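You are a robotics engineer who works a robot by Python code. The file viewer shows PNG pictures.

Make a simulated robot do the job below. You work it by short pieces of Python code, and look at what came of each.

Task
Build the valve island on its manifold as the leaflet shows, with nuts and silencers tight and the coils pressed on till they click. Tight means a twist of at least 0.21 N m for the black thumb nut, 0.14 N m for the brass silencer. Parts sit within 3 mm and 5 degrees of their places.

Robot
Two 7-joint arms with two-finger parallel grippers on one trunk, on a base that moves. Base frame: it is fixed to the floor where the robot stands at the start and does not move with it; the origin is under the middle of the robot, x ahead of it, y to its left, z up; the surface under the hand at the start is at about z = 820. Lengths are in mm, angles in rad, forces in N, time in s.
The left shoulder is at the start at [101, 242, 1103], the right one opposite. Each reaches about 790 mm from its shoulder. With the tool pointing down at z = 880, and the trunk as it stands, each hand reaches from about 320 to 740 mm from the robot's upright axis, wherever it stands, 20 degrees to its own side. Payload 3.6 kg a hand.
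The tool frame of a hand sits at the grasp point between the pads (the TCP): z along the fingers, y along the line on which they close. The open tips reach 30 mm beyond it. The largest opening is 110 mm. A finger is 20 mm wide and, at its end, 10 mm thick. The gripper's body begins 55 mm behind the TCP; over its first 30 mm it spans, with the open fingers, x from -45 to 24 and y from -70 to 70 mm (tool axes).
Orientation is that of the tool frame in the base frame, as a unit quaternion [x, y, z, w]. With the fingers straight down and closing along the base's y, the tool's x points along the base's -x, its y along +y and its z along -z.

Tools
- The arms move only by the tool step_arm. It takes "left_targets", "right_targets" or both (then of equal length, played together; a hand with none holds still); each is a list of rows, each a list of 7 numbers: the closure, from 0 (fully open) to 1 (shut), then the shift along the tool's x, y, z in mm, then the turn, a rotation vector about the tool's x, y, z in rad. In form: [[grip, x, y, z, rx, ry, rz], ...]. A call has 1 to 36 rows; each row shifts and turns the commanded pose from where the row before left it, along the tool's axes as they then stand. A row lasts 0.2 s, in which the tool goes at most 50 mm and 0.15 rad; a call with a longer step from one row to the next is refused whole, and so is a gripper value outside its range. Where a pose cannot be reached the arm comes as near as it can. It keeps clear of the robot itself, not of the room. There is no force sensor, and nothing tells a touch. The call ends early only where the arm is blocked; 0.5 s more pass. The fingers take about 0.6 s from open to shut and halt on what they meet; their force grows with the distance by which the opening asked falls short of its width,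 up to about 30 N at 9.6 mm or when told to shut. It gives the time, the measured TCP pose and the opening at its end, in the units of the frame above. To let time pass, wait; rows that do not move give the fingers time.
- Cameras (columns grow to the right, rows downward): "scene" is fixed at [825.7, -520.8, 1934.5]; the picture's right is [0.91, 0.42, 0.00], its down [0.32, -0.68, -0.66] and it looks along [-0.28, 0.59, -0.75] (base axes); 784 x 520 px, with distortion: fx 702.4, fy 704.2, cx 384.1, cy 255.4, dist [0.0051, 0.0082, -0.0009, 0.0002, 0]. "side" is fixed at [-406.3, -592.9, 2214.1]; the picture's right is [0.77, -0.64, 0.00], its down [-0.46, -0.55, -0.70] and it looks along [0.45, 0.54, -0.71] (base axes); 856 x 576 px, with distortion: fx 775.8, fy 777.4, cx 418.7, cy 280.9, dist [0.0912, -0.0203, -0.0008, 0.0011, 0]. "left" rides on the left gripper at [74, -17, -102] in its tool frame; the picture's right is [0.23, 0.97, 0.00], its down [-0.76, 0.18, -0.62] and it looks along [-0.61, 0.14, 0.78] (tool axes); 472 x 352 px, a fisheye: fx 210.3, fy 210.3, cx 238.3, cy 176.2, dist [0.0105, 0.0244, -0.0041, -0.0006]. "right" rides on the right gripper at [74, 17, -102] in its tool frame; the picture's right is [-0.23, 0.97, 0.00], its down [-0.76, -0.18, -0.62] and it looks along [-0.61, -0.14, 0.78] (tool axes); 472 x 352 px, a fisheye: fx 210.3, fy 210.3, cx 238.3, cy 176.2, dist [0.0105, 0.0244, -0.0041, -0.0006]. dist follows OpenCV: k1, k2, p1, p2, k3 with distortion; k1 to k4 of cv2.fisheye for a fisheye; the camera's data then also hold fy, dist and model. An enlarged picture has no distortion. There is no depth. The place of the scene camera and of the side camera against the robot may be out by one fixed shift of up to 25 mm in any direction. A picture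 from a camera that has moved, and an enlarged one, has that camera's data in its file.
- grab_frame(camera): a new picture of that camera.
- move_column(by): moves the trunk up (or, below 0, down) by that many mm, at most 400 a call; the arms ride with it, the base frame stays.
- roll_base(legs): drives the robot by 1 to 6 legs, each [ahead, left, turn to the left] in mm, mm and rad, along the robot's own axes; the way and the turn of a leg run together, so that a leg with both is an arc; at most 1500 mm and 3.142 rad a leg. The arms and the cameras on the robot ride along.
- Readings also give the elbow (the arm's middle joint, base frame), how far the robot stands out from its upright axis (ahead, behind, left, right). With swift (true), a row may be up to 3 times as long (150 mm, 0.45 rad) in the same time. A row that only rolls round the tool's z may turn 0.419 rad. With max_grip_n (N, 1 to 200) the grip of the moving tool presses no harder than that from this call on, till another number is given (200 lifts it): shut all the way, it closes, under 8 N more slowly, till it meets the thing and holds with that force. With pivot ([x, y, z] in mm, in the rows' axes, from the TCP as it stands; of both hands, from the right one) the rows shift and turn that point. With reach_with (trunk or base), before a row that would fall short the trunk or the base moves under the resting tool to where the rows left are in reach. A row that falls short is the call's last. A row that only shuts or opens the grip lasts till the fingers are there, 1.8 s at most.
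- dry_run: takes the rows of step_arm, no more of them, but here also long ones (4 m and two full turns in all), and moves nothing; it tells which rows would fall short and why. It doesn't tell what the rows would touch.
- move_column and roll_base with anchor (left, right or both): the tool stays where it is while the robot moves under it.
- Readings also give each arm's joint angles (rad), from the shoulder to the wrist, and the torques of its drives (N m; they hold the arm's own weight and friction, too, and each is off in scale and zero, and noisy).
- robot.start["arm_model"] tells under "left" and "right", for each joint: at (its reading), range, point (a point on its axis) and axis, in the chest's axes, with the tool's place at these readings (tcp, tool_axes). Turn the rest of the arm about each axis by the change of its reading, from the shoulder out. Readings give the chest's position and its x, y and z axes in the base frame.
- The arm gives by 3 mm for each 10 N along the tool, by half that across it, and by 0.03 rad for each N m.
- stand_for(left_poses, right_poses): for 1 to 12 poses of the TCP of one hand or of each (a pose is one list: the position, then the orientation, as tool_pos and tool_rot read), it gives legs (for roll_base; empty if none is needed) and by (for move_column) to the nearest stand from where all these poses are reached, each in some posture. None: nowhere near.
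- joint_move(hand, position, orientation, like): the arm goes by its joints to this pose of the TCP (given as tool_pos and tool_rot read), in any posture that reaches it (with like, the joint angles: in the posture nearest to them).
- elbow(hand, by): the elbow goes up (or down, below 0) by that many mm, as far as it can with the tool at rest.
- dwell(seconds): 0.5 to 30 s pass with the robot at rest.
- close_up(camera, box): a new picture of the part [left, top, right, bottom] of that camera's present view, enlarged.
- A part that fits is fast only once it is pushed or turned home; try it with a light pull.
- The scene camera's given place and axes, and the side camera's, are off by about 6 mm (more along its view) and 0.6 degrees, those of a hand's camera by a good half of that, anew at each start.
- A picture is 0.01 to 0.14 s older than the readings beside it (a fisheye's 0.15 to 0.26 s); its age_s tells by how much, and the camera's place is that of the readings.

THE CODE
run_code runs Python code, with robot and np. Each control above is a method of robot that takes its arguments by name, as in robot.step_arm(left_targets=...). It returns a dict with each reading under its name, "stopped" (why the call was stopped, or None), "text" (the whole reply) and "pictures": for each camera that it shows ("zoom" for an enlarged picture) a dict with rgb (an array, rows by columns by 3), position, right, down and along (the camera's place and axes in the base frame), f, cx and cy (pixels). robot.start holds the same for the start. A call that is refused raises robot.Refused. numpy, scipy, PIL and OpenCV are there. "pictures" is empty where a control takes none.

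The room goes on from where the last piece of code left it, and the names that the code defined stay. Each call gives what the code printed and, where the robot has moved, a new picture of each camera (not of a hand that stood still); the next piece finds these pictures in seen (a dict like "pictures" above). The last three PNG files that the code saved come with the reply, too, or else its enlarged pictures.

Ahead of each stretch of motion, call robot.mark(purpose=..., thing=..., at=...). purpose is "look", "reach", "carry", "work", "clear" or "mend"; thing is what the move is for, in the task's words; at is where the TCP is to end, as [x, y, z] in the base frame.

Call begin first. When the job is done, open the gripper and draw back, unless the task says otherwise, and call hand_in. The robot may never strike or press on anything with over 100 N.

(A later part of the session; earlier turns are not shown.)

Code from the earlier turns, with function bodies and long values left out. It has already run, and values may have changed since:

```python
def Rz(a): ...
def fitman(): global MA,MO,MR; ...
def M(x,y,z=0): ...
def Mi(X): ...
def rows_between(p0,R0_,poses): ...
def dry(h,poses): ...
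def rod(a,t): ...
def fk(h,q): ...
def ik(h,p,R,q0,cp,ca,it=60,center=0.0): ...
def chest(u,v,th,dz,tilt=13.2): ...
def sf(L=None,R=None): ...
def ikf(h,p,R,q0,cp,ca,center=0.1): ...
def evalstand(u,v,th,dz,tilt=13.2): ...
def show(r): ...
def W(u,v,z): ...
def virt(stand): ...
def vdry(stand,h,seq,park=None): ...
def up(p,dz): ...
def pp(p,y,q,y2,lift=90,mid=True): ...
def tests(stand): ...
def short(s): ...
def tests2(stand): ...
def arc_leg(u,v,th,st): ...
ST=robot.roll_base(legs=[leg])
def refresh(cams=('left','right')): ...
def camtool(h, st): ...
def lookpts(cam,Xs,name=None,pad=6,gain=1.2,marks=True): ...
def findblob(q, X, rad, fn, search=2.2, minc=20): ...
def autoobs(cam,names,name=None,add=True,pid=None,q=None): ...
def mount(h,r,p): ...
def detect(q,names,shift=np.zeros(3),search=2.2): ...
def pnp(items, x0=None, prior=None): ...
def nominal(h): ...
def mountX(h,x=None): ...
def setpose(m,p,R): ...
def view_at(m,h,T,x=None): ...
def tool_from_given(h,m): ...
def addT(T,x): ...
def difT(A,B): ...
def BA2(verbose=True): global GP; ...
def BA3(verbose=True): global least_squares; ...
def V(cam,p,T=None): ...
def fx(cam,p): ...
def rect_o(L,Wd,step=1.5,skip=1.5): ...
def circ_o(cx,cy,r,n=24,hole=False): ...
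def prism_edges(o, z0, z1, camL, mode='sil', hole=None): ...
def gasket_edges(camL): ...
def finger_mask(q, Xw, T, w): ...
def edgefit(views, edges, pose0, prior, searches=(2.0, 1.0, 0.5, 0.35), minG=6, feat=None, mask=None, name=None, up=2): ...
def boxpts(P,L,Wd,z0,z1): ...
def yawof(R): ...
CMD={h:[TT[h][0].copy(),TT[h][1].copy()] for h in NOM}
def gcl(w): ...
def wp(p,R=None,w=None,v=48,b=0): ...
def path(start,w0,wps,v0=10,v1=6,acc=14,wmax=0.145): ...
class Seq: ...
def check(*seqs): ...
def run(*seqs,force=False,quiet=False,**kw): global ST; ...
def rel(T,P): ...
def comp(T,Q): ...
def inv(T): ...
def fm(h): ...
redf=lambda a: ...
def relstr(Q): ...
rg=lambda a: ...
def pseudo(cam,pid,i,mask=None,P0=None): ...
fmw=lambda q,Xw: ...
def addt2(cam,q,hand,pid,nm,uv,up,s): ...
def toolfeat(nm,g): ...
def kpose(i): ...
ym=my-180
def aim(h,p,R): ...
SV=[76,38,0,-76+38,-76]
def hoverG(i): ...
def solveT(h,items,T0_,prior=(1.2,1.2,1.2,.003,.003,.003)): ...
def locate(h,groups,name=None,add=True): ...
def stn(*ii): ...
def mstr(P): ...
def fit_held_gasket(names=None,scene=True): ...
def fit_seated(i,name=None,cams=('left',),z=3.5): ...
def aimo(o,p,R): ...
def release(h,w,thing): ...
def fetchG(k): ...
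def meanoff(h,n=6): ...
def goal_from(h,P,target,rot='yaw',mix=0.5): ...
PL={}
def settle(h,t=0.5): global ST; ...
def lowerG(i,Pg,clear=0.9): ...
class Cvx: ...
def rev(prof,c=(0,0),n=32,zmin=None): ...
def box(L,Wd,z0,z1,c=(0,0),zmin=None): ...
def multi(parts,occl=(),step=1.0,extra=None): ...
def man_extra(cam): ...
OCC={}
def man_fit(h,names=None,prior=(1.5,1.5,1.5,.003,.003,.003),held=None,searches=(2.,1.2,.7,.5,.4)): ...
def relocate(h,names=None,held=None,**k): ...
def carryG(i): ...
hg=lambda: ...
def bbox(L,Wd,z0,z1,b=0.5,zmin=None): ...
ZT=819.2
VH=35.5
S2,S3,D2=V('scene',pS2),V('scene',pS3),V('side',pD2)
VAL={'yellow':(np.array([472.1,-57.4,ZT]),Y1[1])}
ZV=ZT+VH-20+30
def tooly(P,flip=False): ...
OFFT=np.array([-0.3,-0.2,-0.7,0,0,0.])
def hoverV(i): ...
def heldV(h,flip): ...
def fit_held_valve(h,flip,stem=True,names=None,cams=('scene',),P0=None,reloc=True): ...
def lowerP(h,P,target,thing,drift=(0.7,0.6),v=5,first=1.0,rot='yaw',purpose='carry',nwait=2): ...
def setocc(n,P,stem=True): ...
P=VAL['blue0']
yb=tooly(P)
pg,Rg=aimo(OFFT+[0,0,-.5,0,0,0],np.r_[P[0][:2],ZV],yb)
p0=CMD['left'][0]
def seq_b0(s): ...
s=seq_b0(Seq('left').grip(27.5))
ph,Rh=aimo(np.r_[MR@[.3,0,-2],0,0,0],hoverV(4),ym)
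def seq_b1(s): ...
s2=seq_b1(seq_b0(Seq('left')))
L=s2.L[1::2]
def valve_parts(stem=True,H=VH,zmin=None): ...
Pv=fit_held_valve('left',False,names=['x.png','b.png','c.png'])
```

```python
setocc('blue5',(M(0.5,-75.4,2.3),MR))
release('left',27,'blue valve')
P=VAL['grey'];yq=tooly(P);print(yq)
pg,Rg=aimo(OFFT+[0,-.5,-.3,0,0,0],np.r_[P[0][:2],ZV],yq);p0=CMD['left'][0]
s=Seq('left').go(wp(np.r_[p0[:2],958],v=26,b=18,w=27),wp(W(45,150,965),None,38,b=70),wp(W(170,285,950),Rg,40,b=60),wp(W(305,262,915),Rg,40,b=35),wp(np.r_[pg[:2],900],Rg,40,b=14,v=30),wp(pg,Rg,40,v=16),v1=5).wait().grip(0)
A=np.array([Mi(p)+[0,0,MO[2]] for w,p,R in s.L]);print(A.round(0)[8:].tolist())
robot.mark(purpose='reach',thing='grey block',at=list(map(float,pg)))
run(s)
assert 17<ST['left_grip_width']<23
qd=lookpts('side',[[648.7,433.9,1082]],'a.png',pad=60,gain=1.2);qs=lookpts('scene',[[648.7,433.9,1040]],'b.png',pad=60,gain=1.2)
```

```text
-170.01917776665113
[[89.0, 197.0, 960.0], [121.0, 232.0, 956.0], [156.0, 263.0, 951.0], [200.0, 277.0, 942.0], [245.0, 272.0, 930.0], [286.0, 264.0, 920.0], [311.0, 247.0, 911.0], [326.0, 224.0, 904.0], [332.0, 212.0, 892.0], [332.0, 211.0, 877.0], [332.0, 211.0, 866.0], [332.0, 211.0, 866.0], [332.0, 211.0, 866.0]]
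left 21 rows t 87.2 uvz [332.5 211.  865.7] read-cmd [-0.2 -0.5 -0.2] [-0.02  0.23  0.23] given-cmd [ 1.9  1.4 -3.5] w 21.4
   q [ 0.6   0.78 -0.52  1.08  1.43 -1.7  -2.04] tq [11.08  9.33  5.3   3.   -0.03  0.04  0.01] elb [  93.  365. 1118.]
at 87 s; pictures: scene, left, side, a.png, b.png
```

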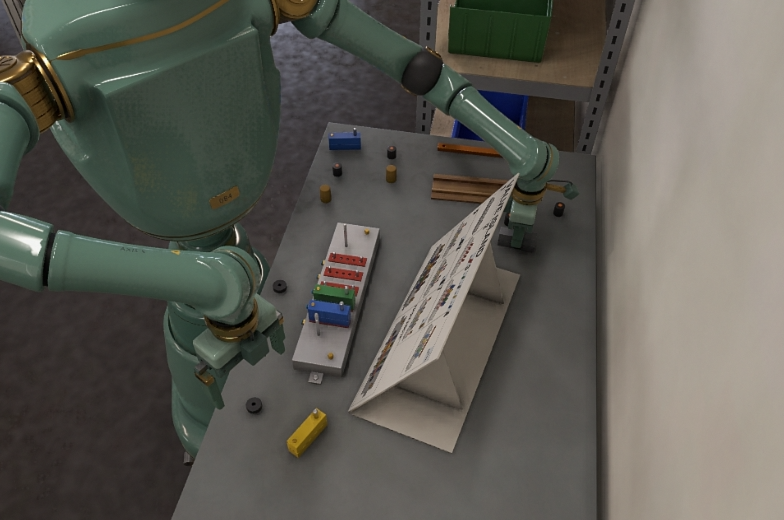

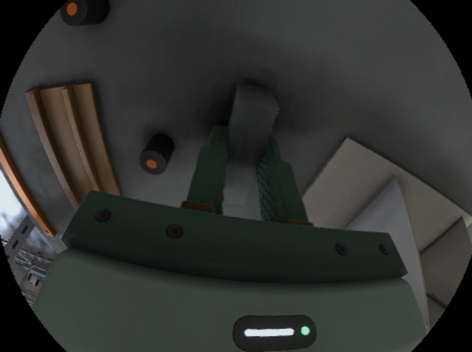

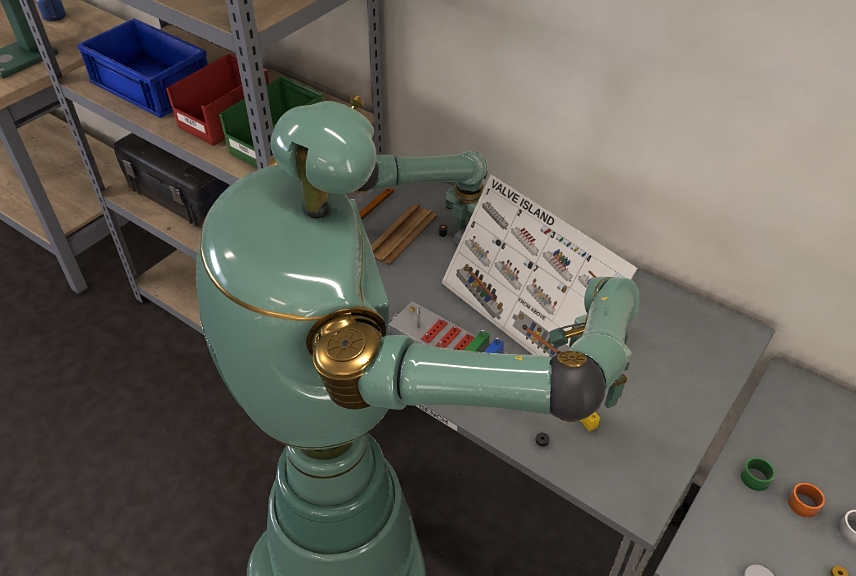

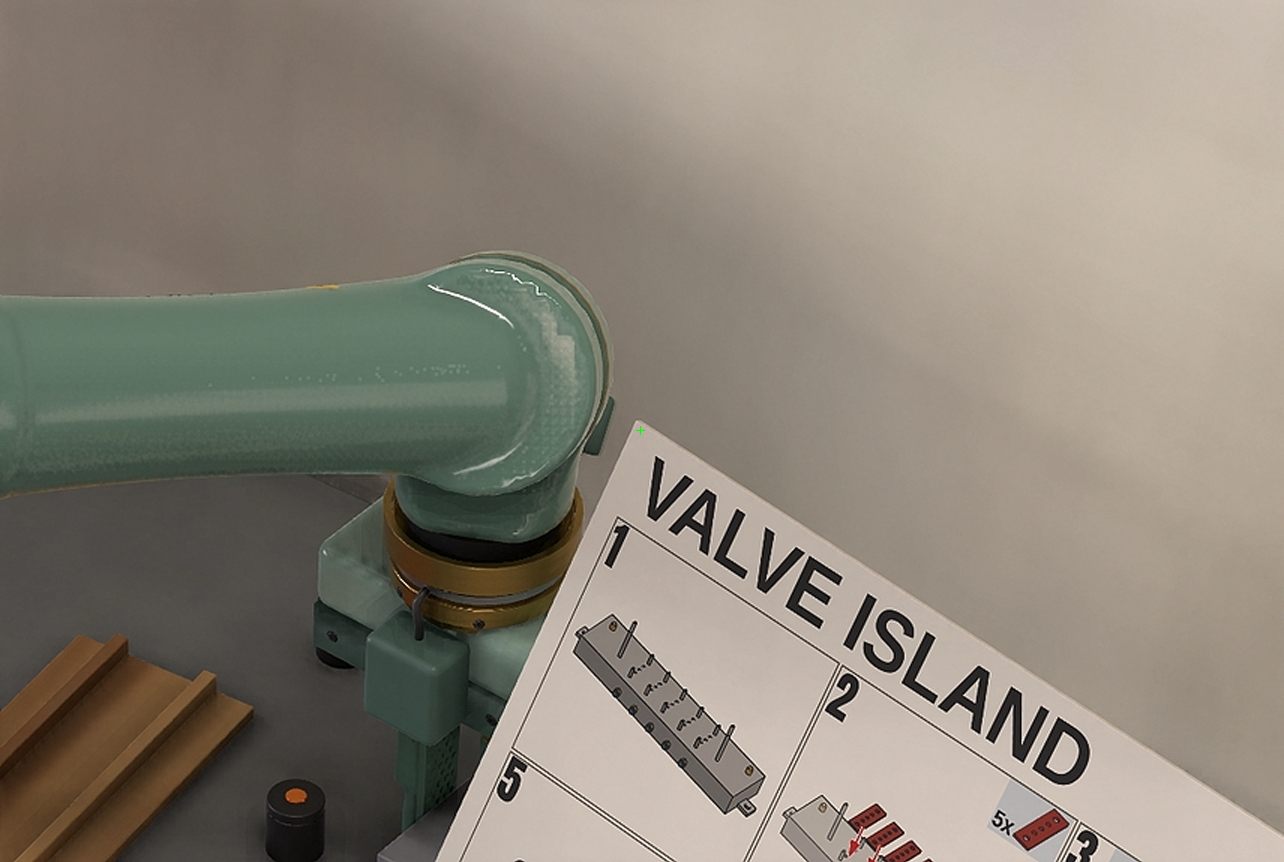

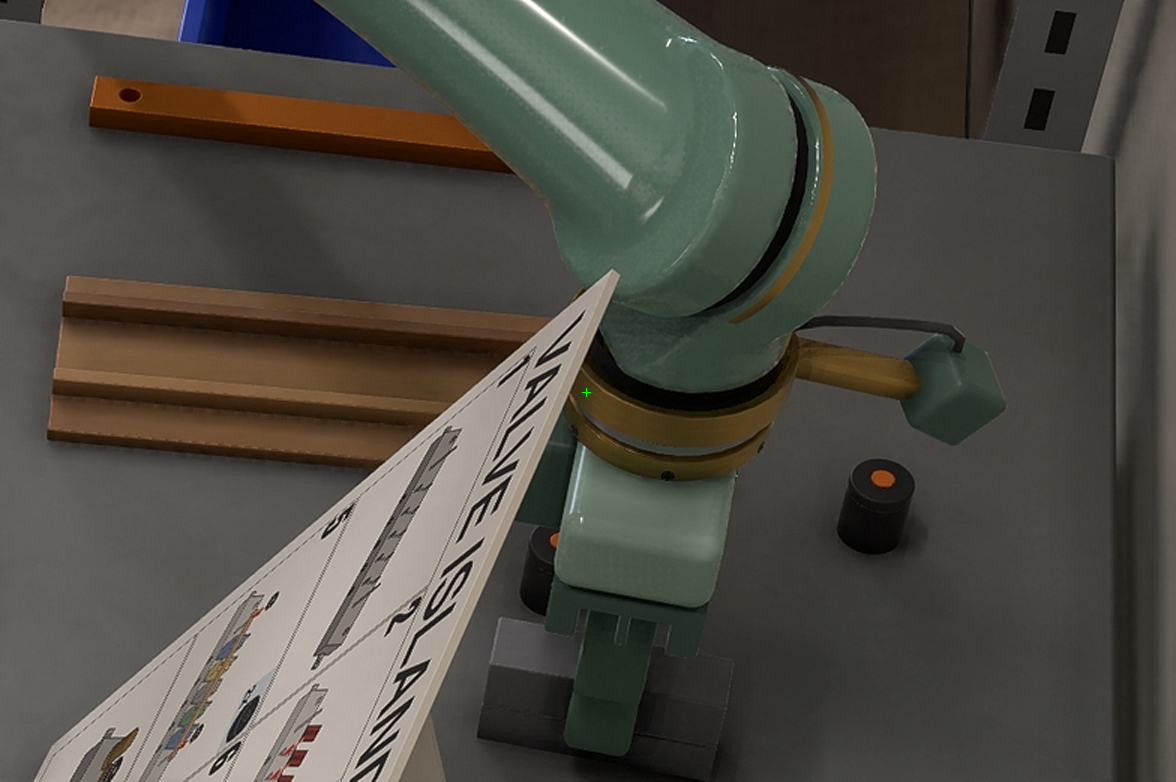

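```python
OFFM=np.r_[MR@[.2,-.6,-1.8],0,0,.003]
ph,Rh=aimo(OFFM,hoverV(2),ym)
s=Seq('left').go(wp(up(pg,48),v=20,b=14),wp(W(300,265,928),b=35),wp(W(170,285,955),Rh,b=60),wp(W(45,150,978),b=70),wp(np.r_[ph[:2],972],Rh,b=24),wp(ph,Rh,v=20),v1=3).wait(2)
robot.mark(purpose='carry',thing='grey block',at=list(map(float,M(0,SV[2],48))))
run(s)
Pv=fit_held_valve('left',False,stem=False,names=['a.png','b.png','c.png'])
```

```text
left 20 rows t 91.3 uvz [ -0.2   0.6 919.1] read-cmd [ 1.  -1.2 -2.5] [-0.24  0.09  0.07] given-cmd [ 2.8 -0.  -3.4] w 21.6
   q [ 0.55  0.44 -0.98  1.98  1.52 -2.33 -0.51] tq [ 8.94  0.5   5.34  4.8  -0.09  0.07 -0.02] elb [  40.  281. 1052.]
relocate left 546 0.88 true-cmd uvz [ 0.83 -1.62 -2.1 ] deg [-0.24  0.06  0.03]
hand 172 0.94 in tool [-0.04 -0.02 44.77] | uvz [ 0.54 -1.18 20.93] ypr [-0.05  0.04 -0.79]
both 347 0.85 in tool [-0.07 -0.01 45.02] | uvz [ 0.51 -1.2  20.68] ypr [-0.06  0.05 -0.7 ]
at 91 s; pictures: scene, left, side, a.png, b.png, c.png
```

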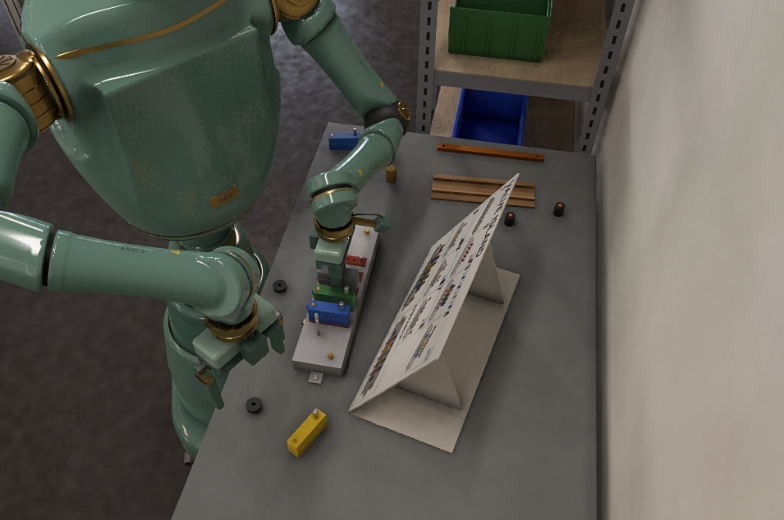

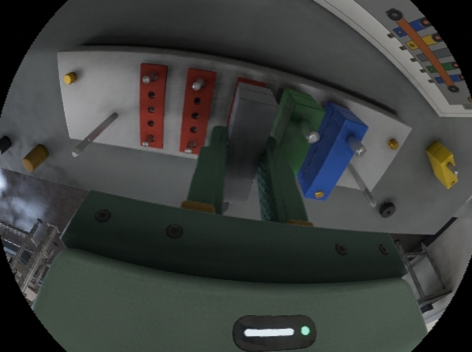

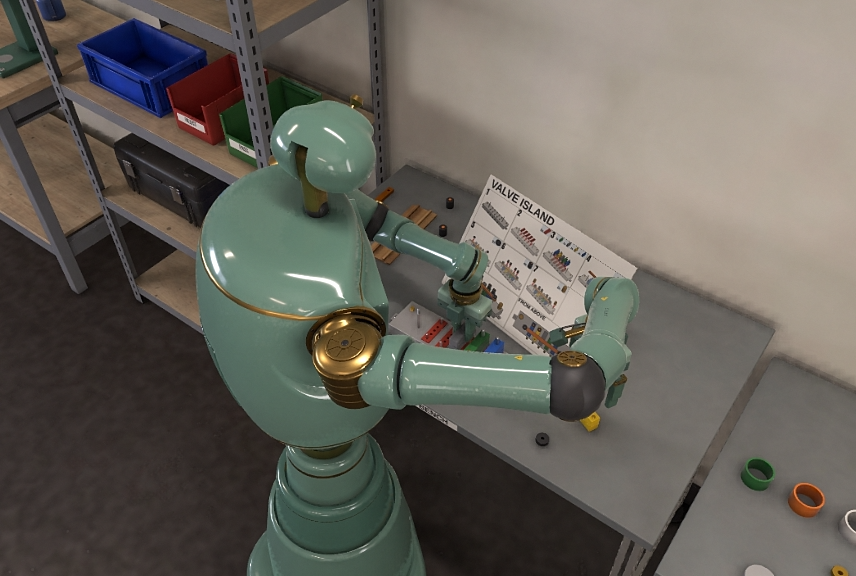

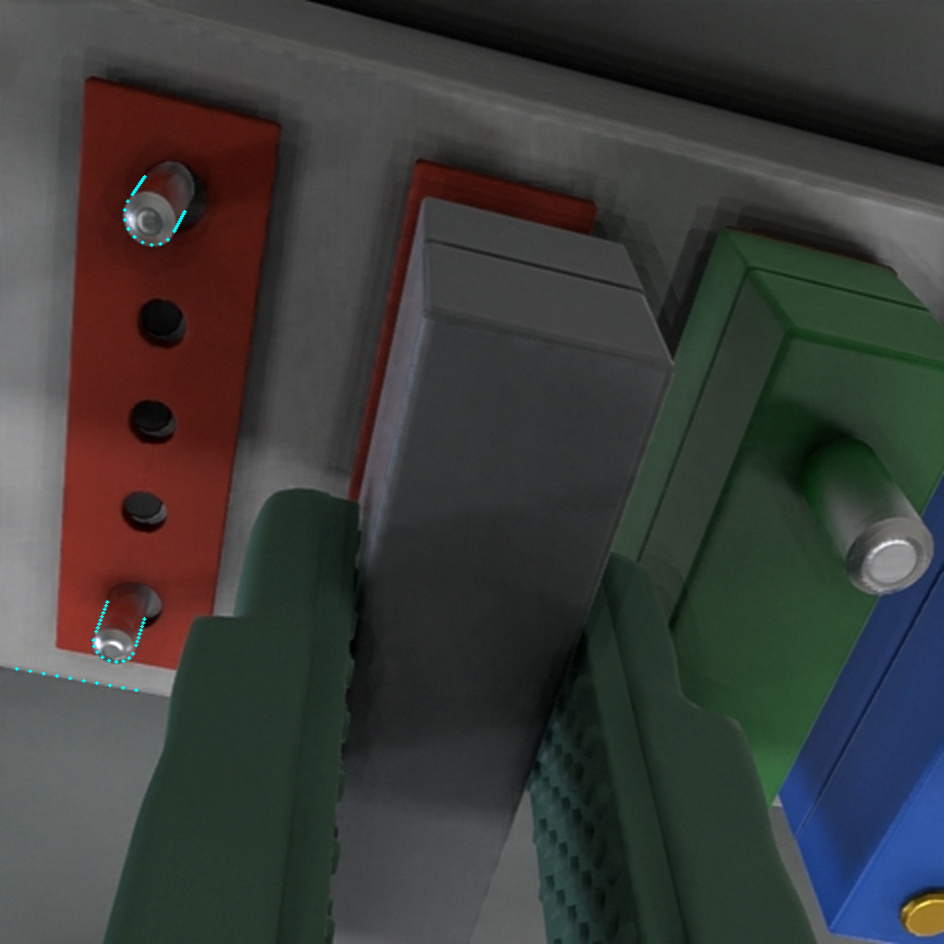

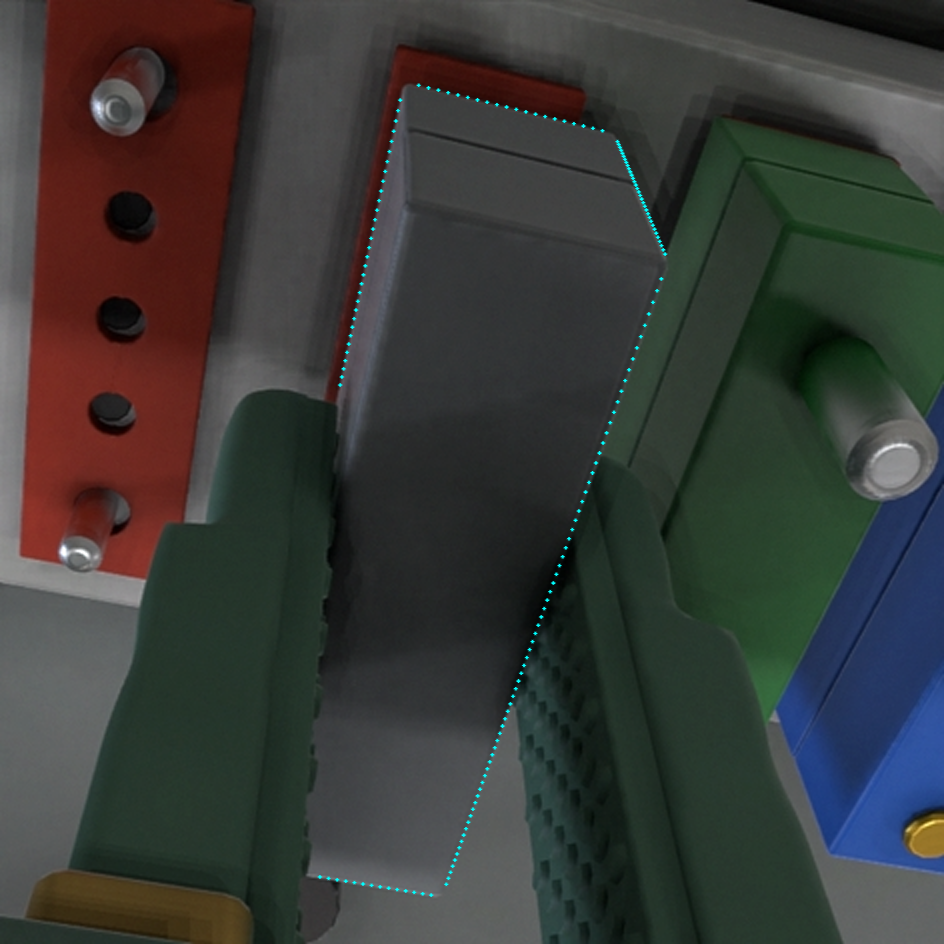

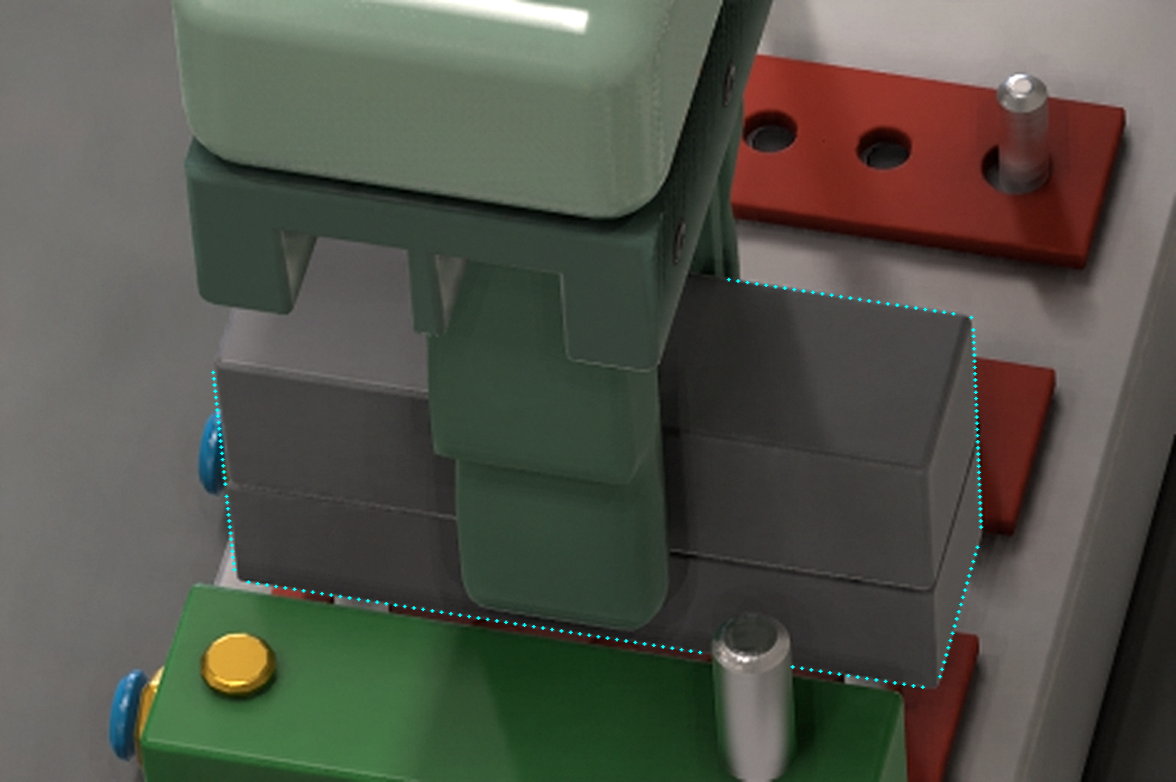

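```python
lowerP('left',Pv,(M(0,SV[2],2.3-1.6),MR),'grey block',drift=(.3,0.0),first=2)
Pv=fit_held_valve('left',False,stem=False,names=['x.png','b.png','c.png'])
P=VAL['blue1'];y1=tooly(P);print(y1)
pg,Rg=aimo(OFFT+[0,-.5,-.5,0,0,0],np.r_[P[0][:2],ZV],y1);p0=CMD['left'][0]
ph,Rh=aimo(OFFM,hoverV(0),ym)
def seq_c0(s): return s.go(wp(np.r_[p0[:2],955],v=26,b=18,w=27),wp(W(50,150,960),None,38,b=70),wp(W(70,380,935),Rg,42,b=70),wp(W(-40,462,912),Rg,42,b=40),wp(np.r_[pg[:2],903],Rg,42,b=16,v=35),wp(pg,Rg,42,v=16),v1=5).wait().grip(0)
def seq_c1(s): return s.go(wp(up(pg,42),v=20,b=14),wp(W(-30,455,922),b=40),wp(W(70,370,940),b=70),wp(W(55,160,975),Rh,b=40),wp(np.r_[ph[:2],972],Rh,b=22),wp(ph,Rh,v=20),v1=3).wait(2)
s2=seq_c1(seq_c0(Seq('left')));print(len(s2.L))
print(robot.dry_run(left_targets=rows_between(*CMD['left'],[(0.8,p,R) for w,p,R in s2.L[1::2]]))['text'])
```

```text
shift uvz [ -0.21   1.2  -19.98]
left 7 rows t 92.8 uvz [ -0.4   1.8 899.1] read-cmd [ 0.7 -2.1  1.2] [-0.24  0.09  0.01] given-cmd [ 3.3 -0.6 -0.5] w 21.6
   q [ 0.51  0.44 -0.98  1.95  1.44 -2.26 -0.59] tq [ 8.28  0.51  3.99  4.19 -0.01  0.01  0.05] elb [  31.  284. 1049.]
relocate left 528 0.88 true-cmd uvz [ 0.62 -1.27 -0.08] deg [-0.18 -0.08 -0.  ]
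hand 150 0.97 in tool [-0.03 -0.07 44.71] | uvz [0.24 0.46 3.03] ypr [-0.18 -0.49 -0.43]
both 250 0.9 in tool [-0.05 -0.07 44.75] | uvz [0.22 0.46 2.99] ypr [-0.2  -0.41 -0.42]
-153.82033276288692
39
every row is in reach
at 93 s; pictures: scene, left, side, x.png, b.png, c.png
```

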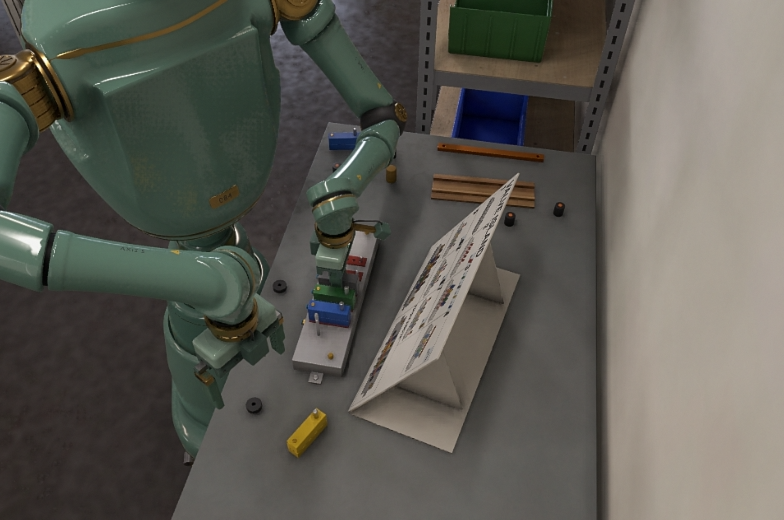

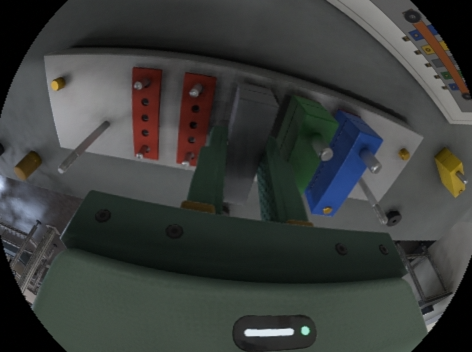

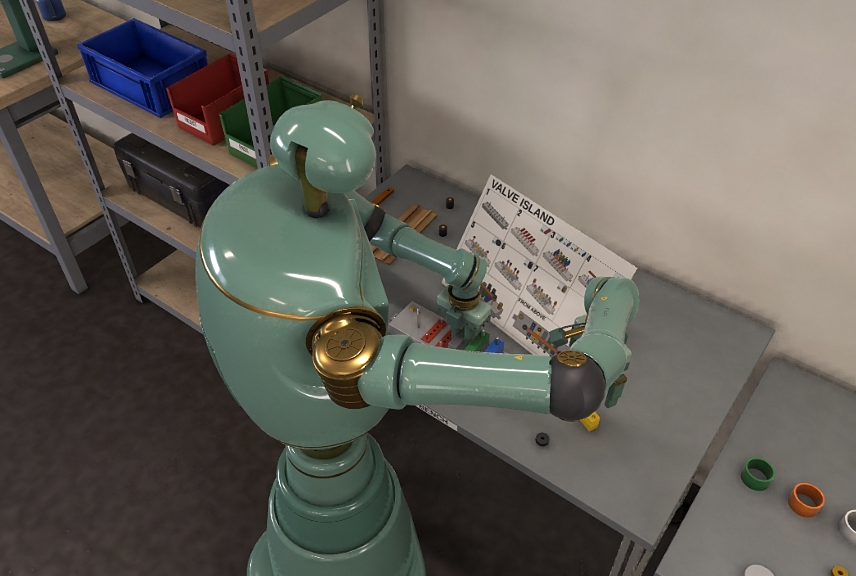

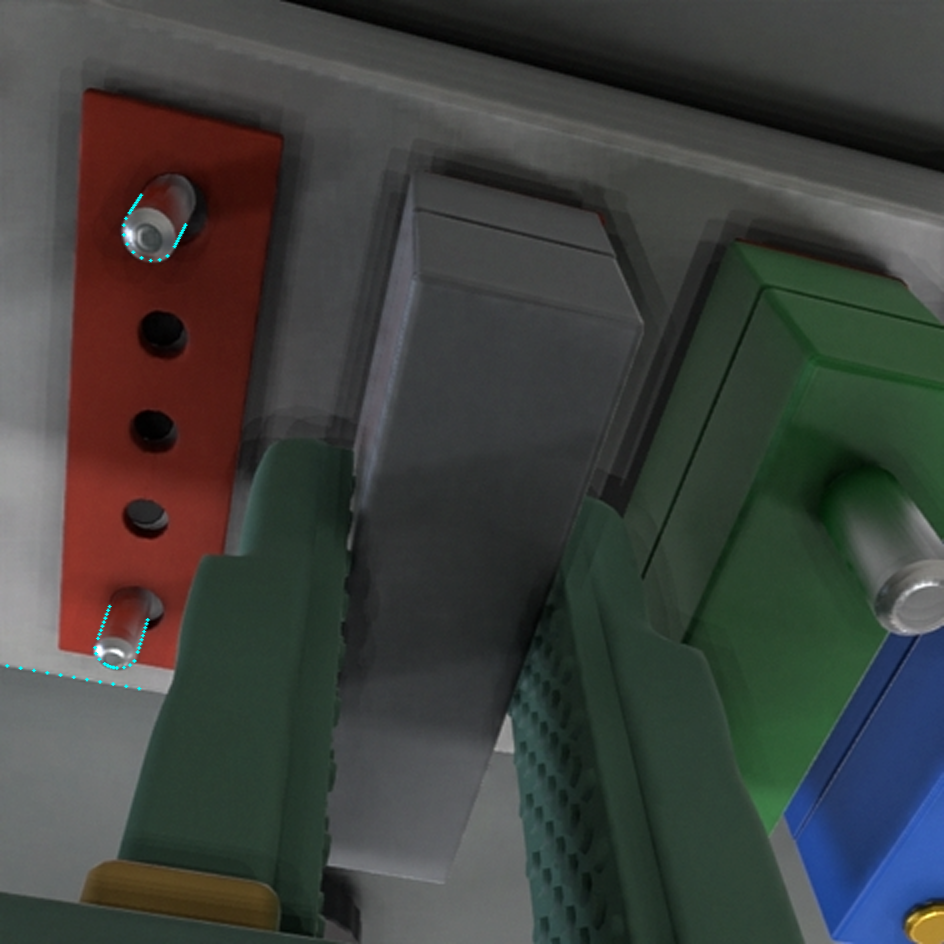

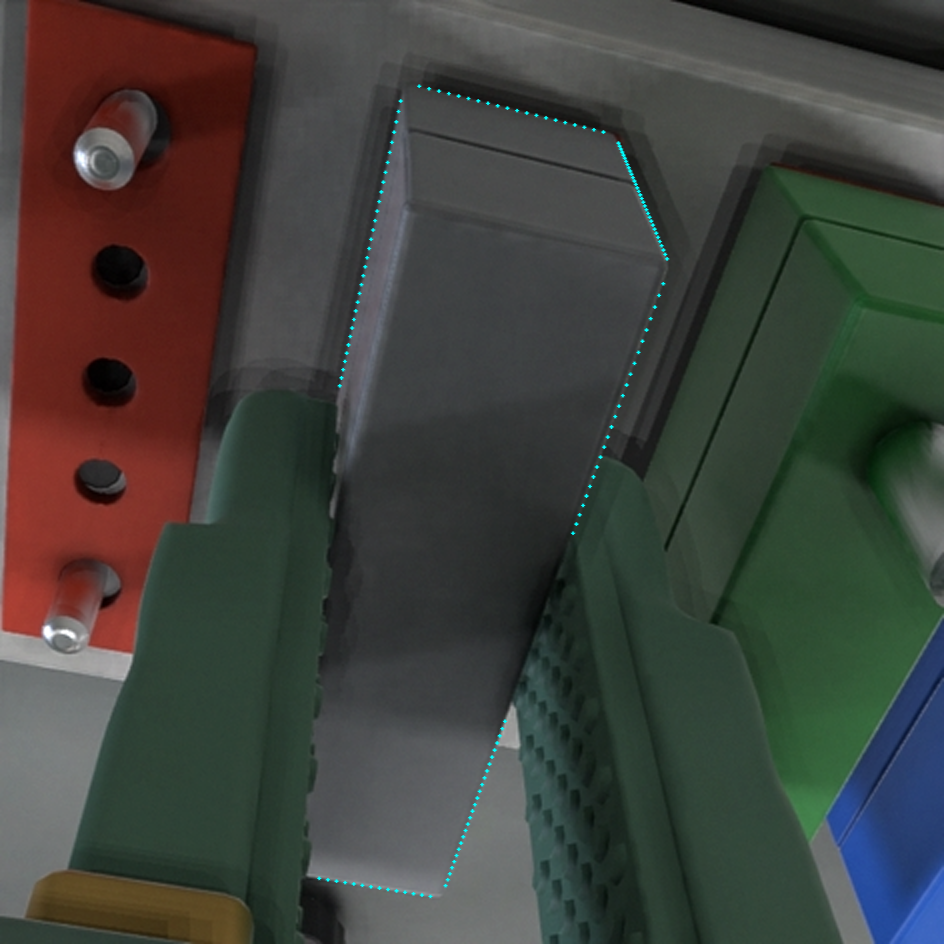

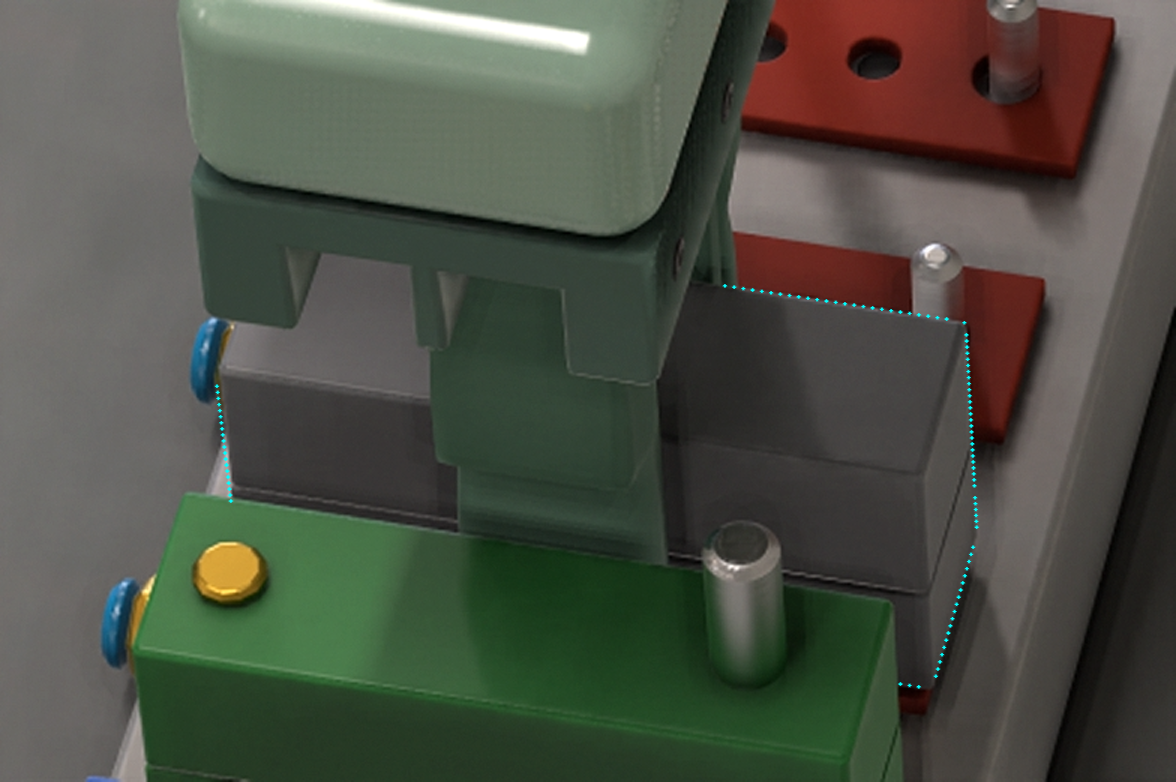

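```python
setocc('grey',(M(0.2,0.4,2.3),MR),False)
release('left',27,'grey block')
Py=VAL['yellow'];yy=tooly(Py);print(yy)
pgR,RgR=aimo(np.r_[.3,-.3,-.6,-.002,-.0017,-.0024],np.r_[Py[0][:2],ZV],yy)
sR=Seq('right').go(wp(np.r_[pgR[:2],925],RgR,44,b=30),wp(pgR,RgR,44,v=18),v1=5).wait().grip(0)
sL=seq_c0(Seq('left'));print(len(sL.L),len(sR.L))
n=len(sL.L)-len(sR.L)
if n>0: sR.L=[(110.,)+tuple(CMD['right'])]*n+sR.L
robot.mark(purpose='reach',thing='blue valve and yellow valve',at=list(map(float,pg)))
run(sL,sR)
assert 17<ST['left_grip_width']<23
robot.mark(purpose='carry',thing='blue valve',at=list(map(float,M(0,SV[0],48))))
run(seq_c1(Seq('left')))
Pv=fit_held_valve('left',False,names=['a.png','b.png','c.png'])
```

```text
-101.75808237155366
20 17
left 20 rows t 98.7 uvz [-95.6 454.3 865.9] read-cmd [-0.2 -1.8 -1.1] [ 0.14 -0.09  0.17] given-cmd [ 0.3 -0.9 -2.7] w 21.4
   q [ 0.1   1.63 -1.84  2.28 -0.17 -0.8  -0.19] tq [-1.47 12.11 -1.29  2.73  0.    0.03  0.01] elb [  41.  539. 1293.]
right 20 rows t 98.7 uvz [  16.7 -299.8  865.3] read-cmd [ 1.  -1.1 -0.7] [-0.1   0.06  0.34] given-cmd [-0.4 -2.2 -0.1] w 21.5
   q [ 1.31  0.19 -1.9   0.9  -1.95  1.26 -1.38] tq [15.99 -0.86  4.96 -0.43  0.04 -0.03 -0.08] elb [-236. -299. 1194.]
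left 19 rows t 102.7 uvz [ -0.2  76.6 919.1] read-cmd [-0.3 -3.1 -1.5] [-0.21 -0.14 -0.04] given-cmd [ 1.5 -1.4 -2. ] w 21.4
   q [ 0.36  0.63 -0.88  2.21  1.5  -2.31 -0.55] tq [ 6.73  3.    4.39  4.83 -0.04 -0.02  0.03] elb [  30.  357. 1053.]
relocate left 403 0.85 true-cmd uvz [-0.43 -1.81 -2.37] deg [-0.15 -0.02  0.03]
hand 206 0.87 in tool [-0.12 -0.22 45.13] | uvz [-0.73 74.89 20.31] ypr [-0.31  0.05 -0.1 ]
both 432 0.85 in tool [ 0.03 -0.18 44.92] | uvz [-0.58 74.85 20.52] ypr [-0.18 -0.   -0.2 ]
at 103 s; pictures: scene, right, left, side, a.png, b.png, c.png
```

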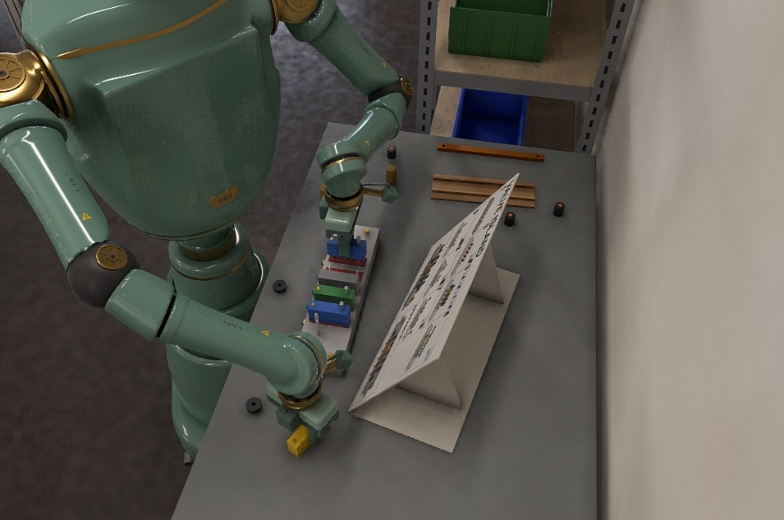

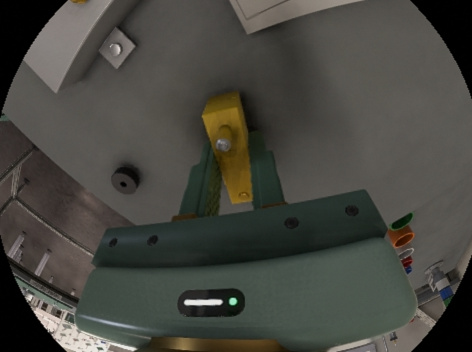

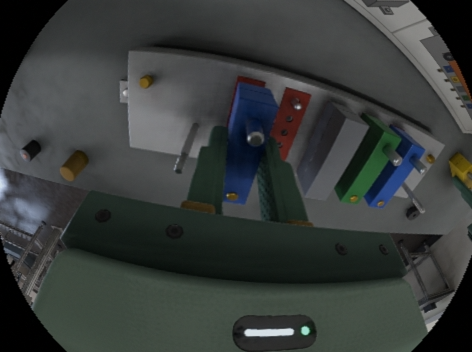

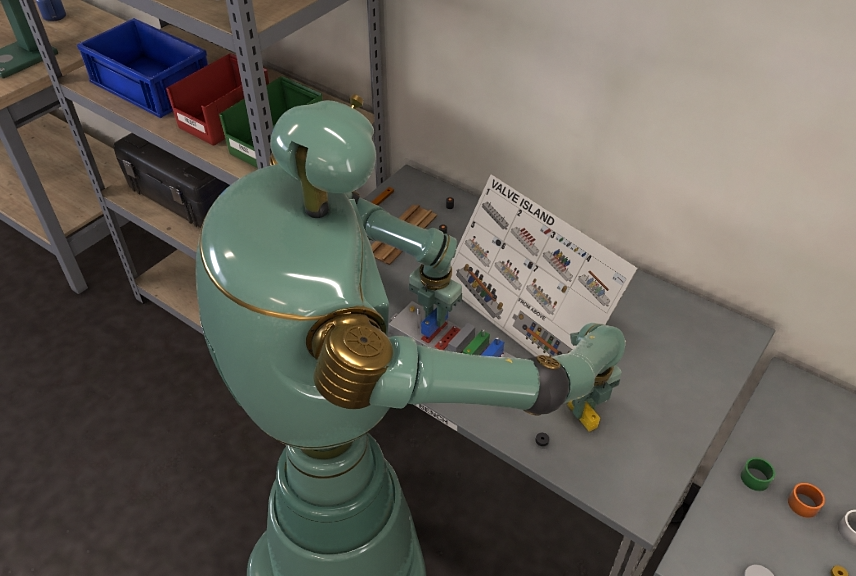

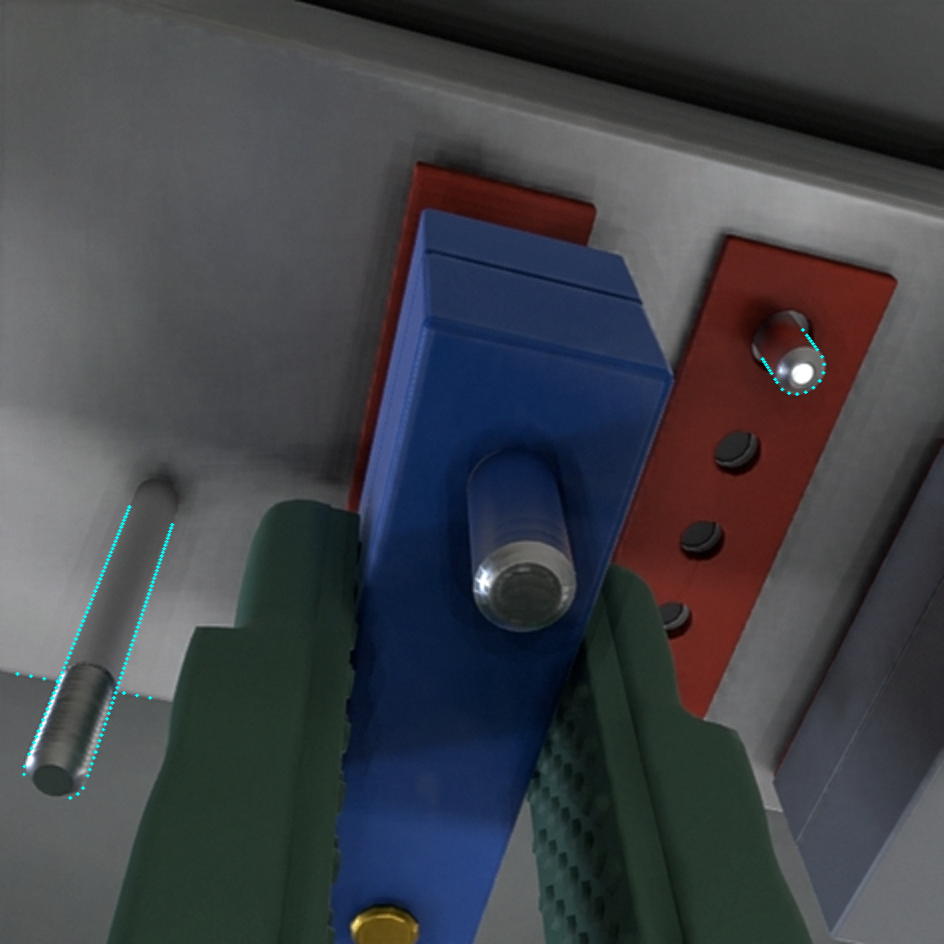

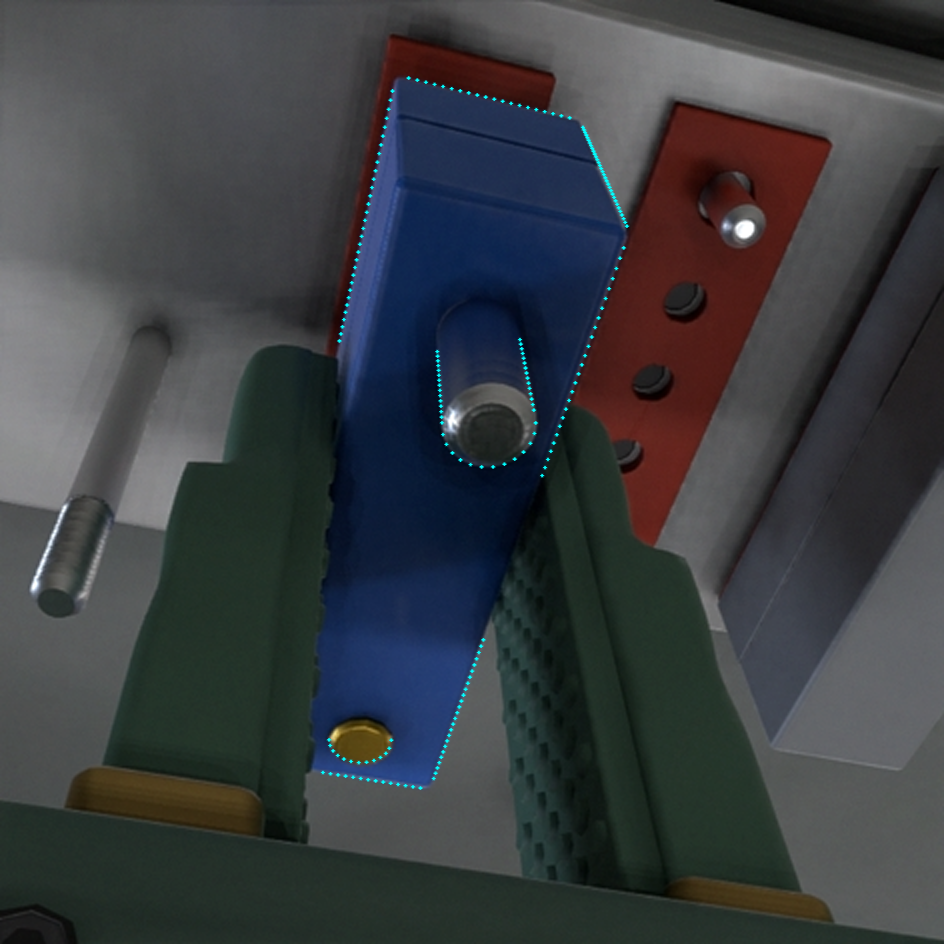

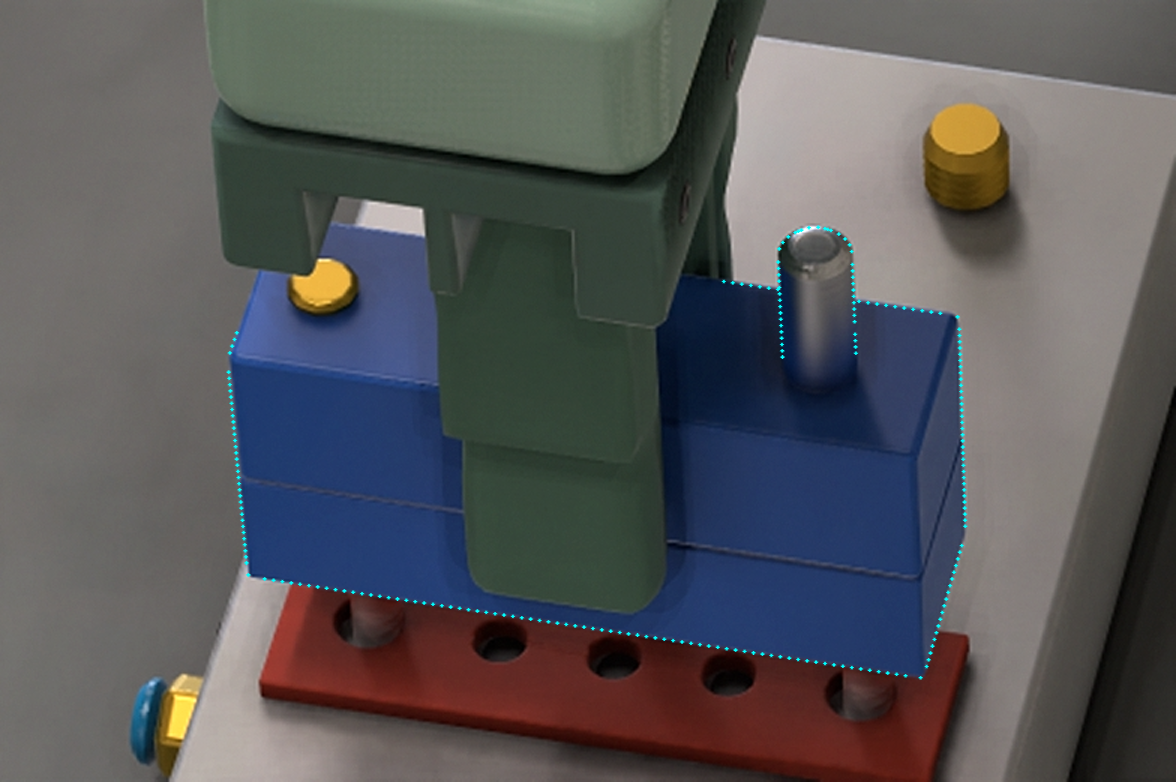

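```python
lowerP('left',Pv,(M(0,SV[0],2.3-1.8),MR),'blue valve',drift=(.3,0.0),first=2)
Pv=fit_held_valve('left',False,names=['x.png','x.png','c.png'])
def bar_extra(r=4.0,H=10):
    def f(cam): return [prism_edges(circ_o(x,0,r,24,True),0,H,cam,mode='top') for x in(-112,112)]
    return f
B0=(np.array([511.3,769.5,ZT]),Rz(np.radians(14.9)))
qb=[lookpts('scene',boxpts((B0[0]+B0[1]@[x,0,0],B0[1]),70,24,0,12),pad=3,name=n,marks=False,gain=1.6) for x,n in((-98,'a.png'),(98,'b.png'))]
for L,Wd,H in((250,16,10),(248,16,10),(250,16,8),(250,18,10),(250,18,8),(250,16,9)):
    Pq,inf=edgefit(qb+[D2],multi([bbox(L,Wd,0,H,.4)],extra=bar_extra(4,H)),B0,[2,2,.2,1e-5,1e-5,.01],searches=(2,1.2,.7,.5),minG=3);print(L,Wd,H,inf['n'],inf['inl'],Pq[0].round(2),round(yawof(Pq[1]),2))
```

```text
shift uvz [  0.88   1.15 -20.02]
left 7 rows t 104.2 uvz [  0.7  77.7 899.1] read-cmd [-0.2 -0.8  2. ] [-0.2  -0.25  0.47] given-cmd [ 1.  -0.6  0.2] w 21.4
   q [ 0.31  0.63 -0.87  2.17  1.4  -2.23 -0.64] tq [ 5.5   3.6   3.2   3.52  0.05 -0.07 -0.02] elb [  22.  366. 1051.]
relocate left 381 0.86 true-cmd uvz [-0.3  -0.98 -0.36] deg [-0.35  0.02  0.33]
hand 202 0.75 in tool [-0.29 -0.08 45.68] | uvz [ 0.08 76.57  1.74] ypr [ 0.33  0.06 -0.38]
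both 448 0.79 in tool [-0.08 -0.19 44.77] | uvz [ 0.28 76.69  2.66] ypr [ 0.34  0.05 -0.7 ]
250 16 10 539 0.76 [511.32 769.24 818.19] 14.88
248 16 10 516 0.77 [510.55 769.16 818.07] 14.88
250 16 8 532 0.81 [511.11 769.17 818.19] 14.88
250 18 10 852 0.87 [511.24 770.1  818.39] 14.89
250 18 8 520 0.84 [510.87 770.15 818.19] 14.89
250 16 9 521 0.83 [511.16 769.25 818.13] 14.88
at 104 s; pictures: scene, left, side, c.png, a.png, b.png
```

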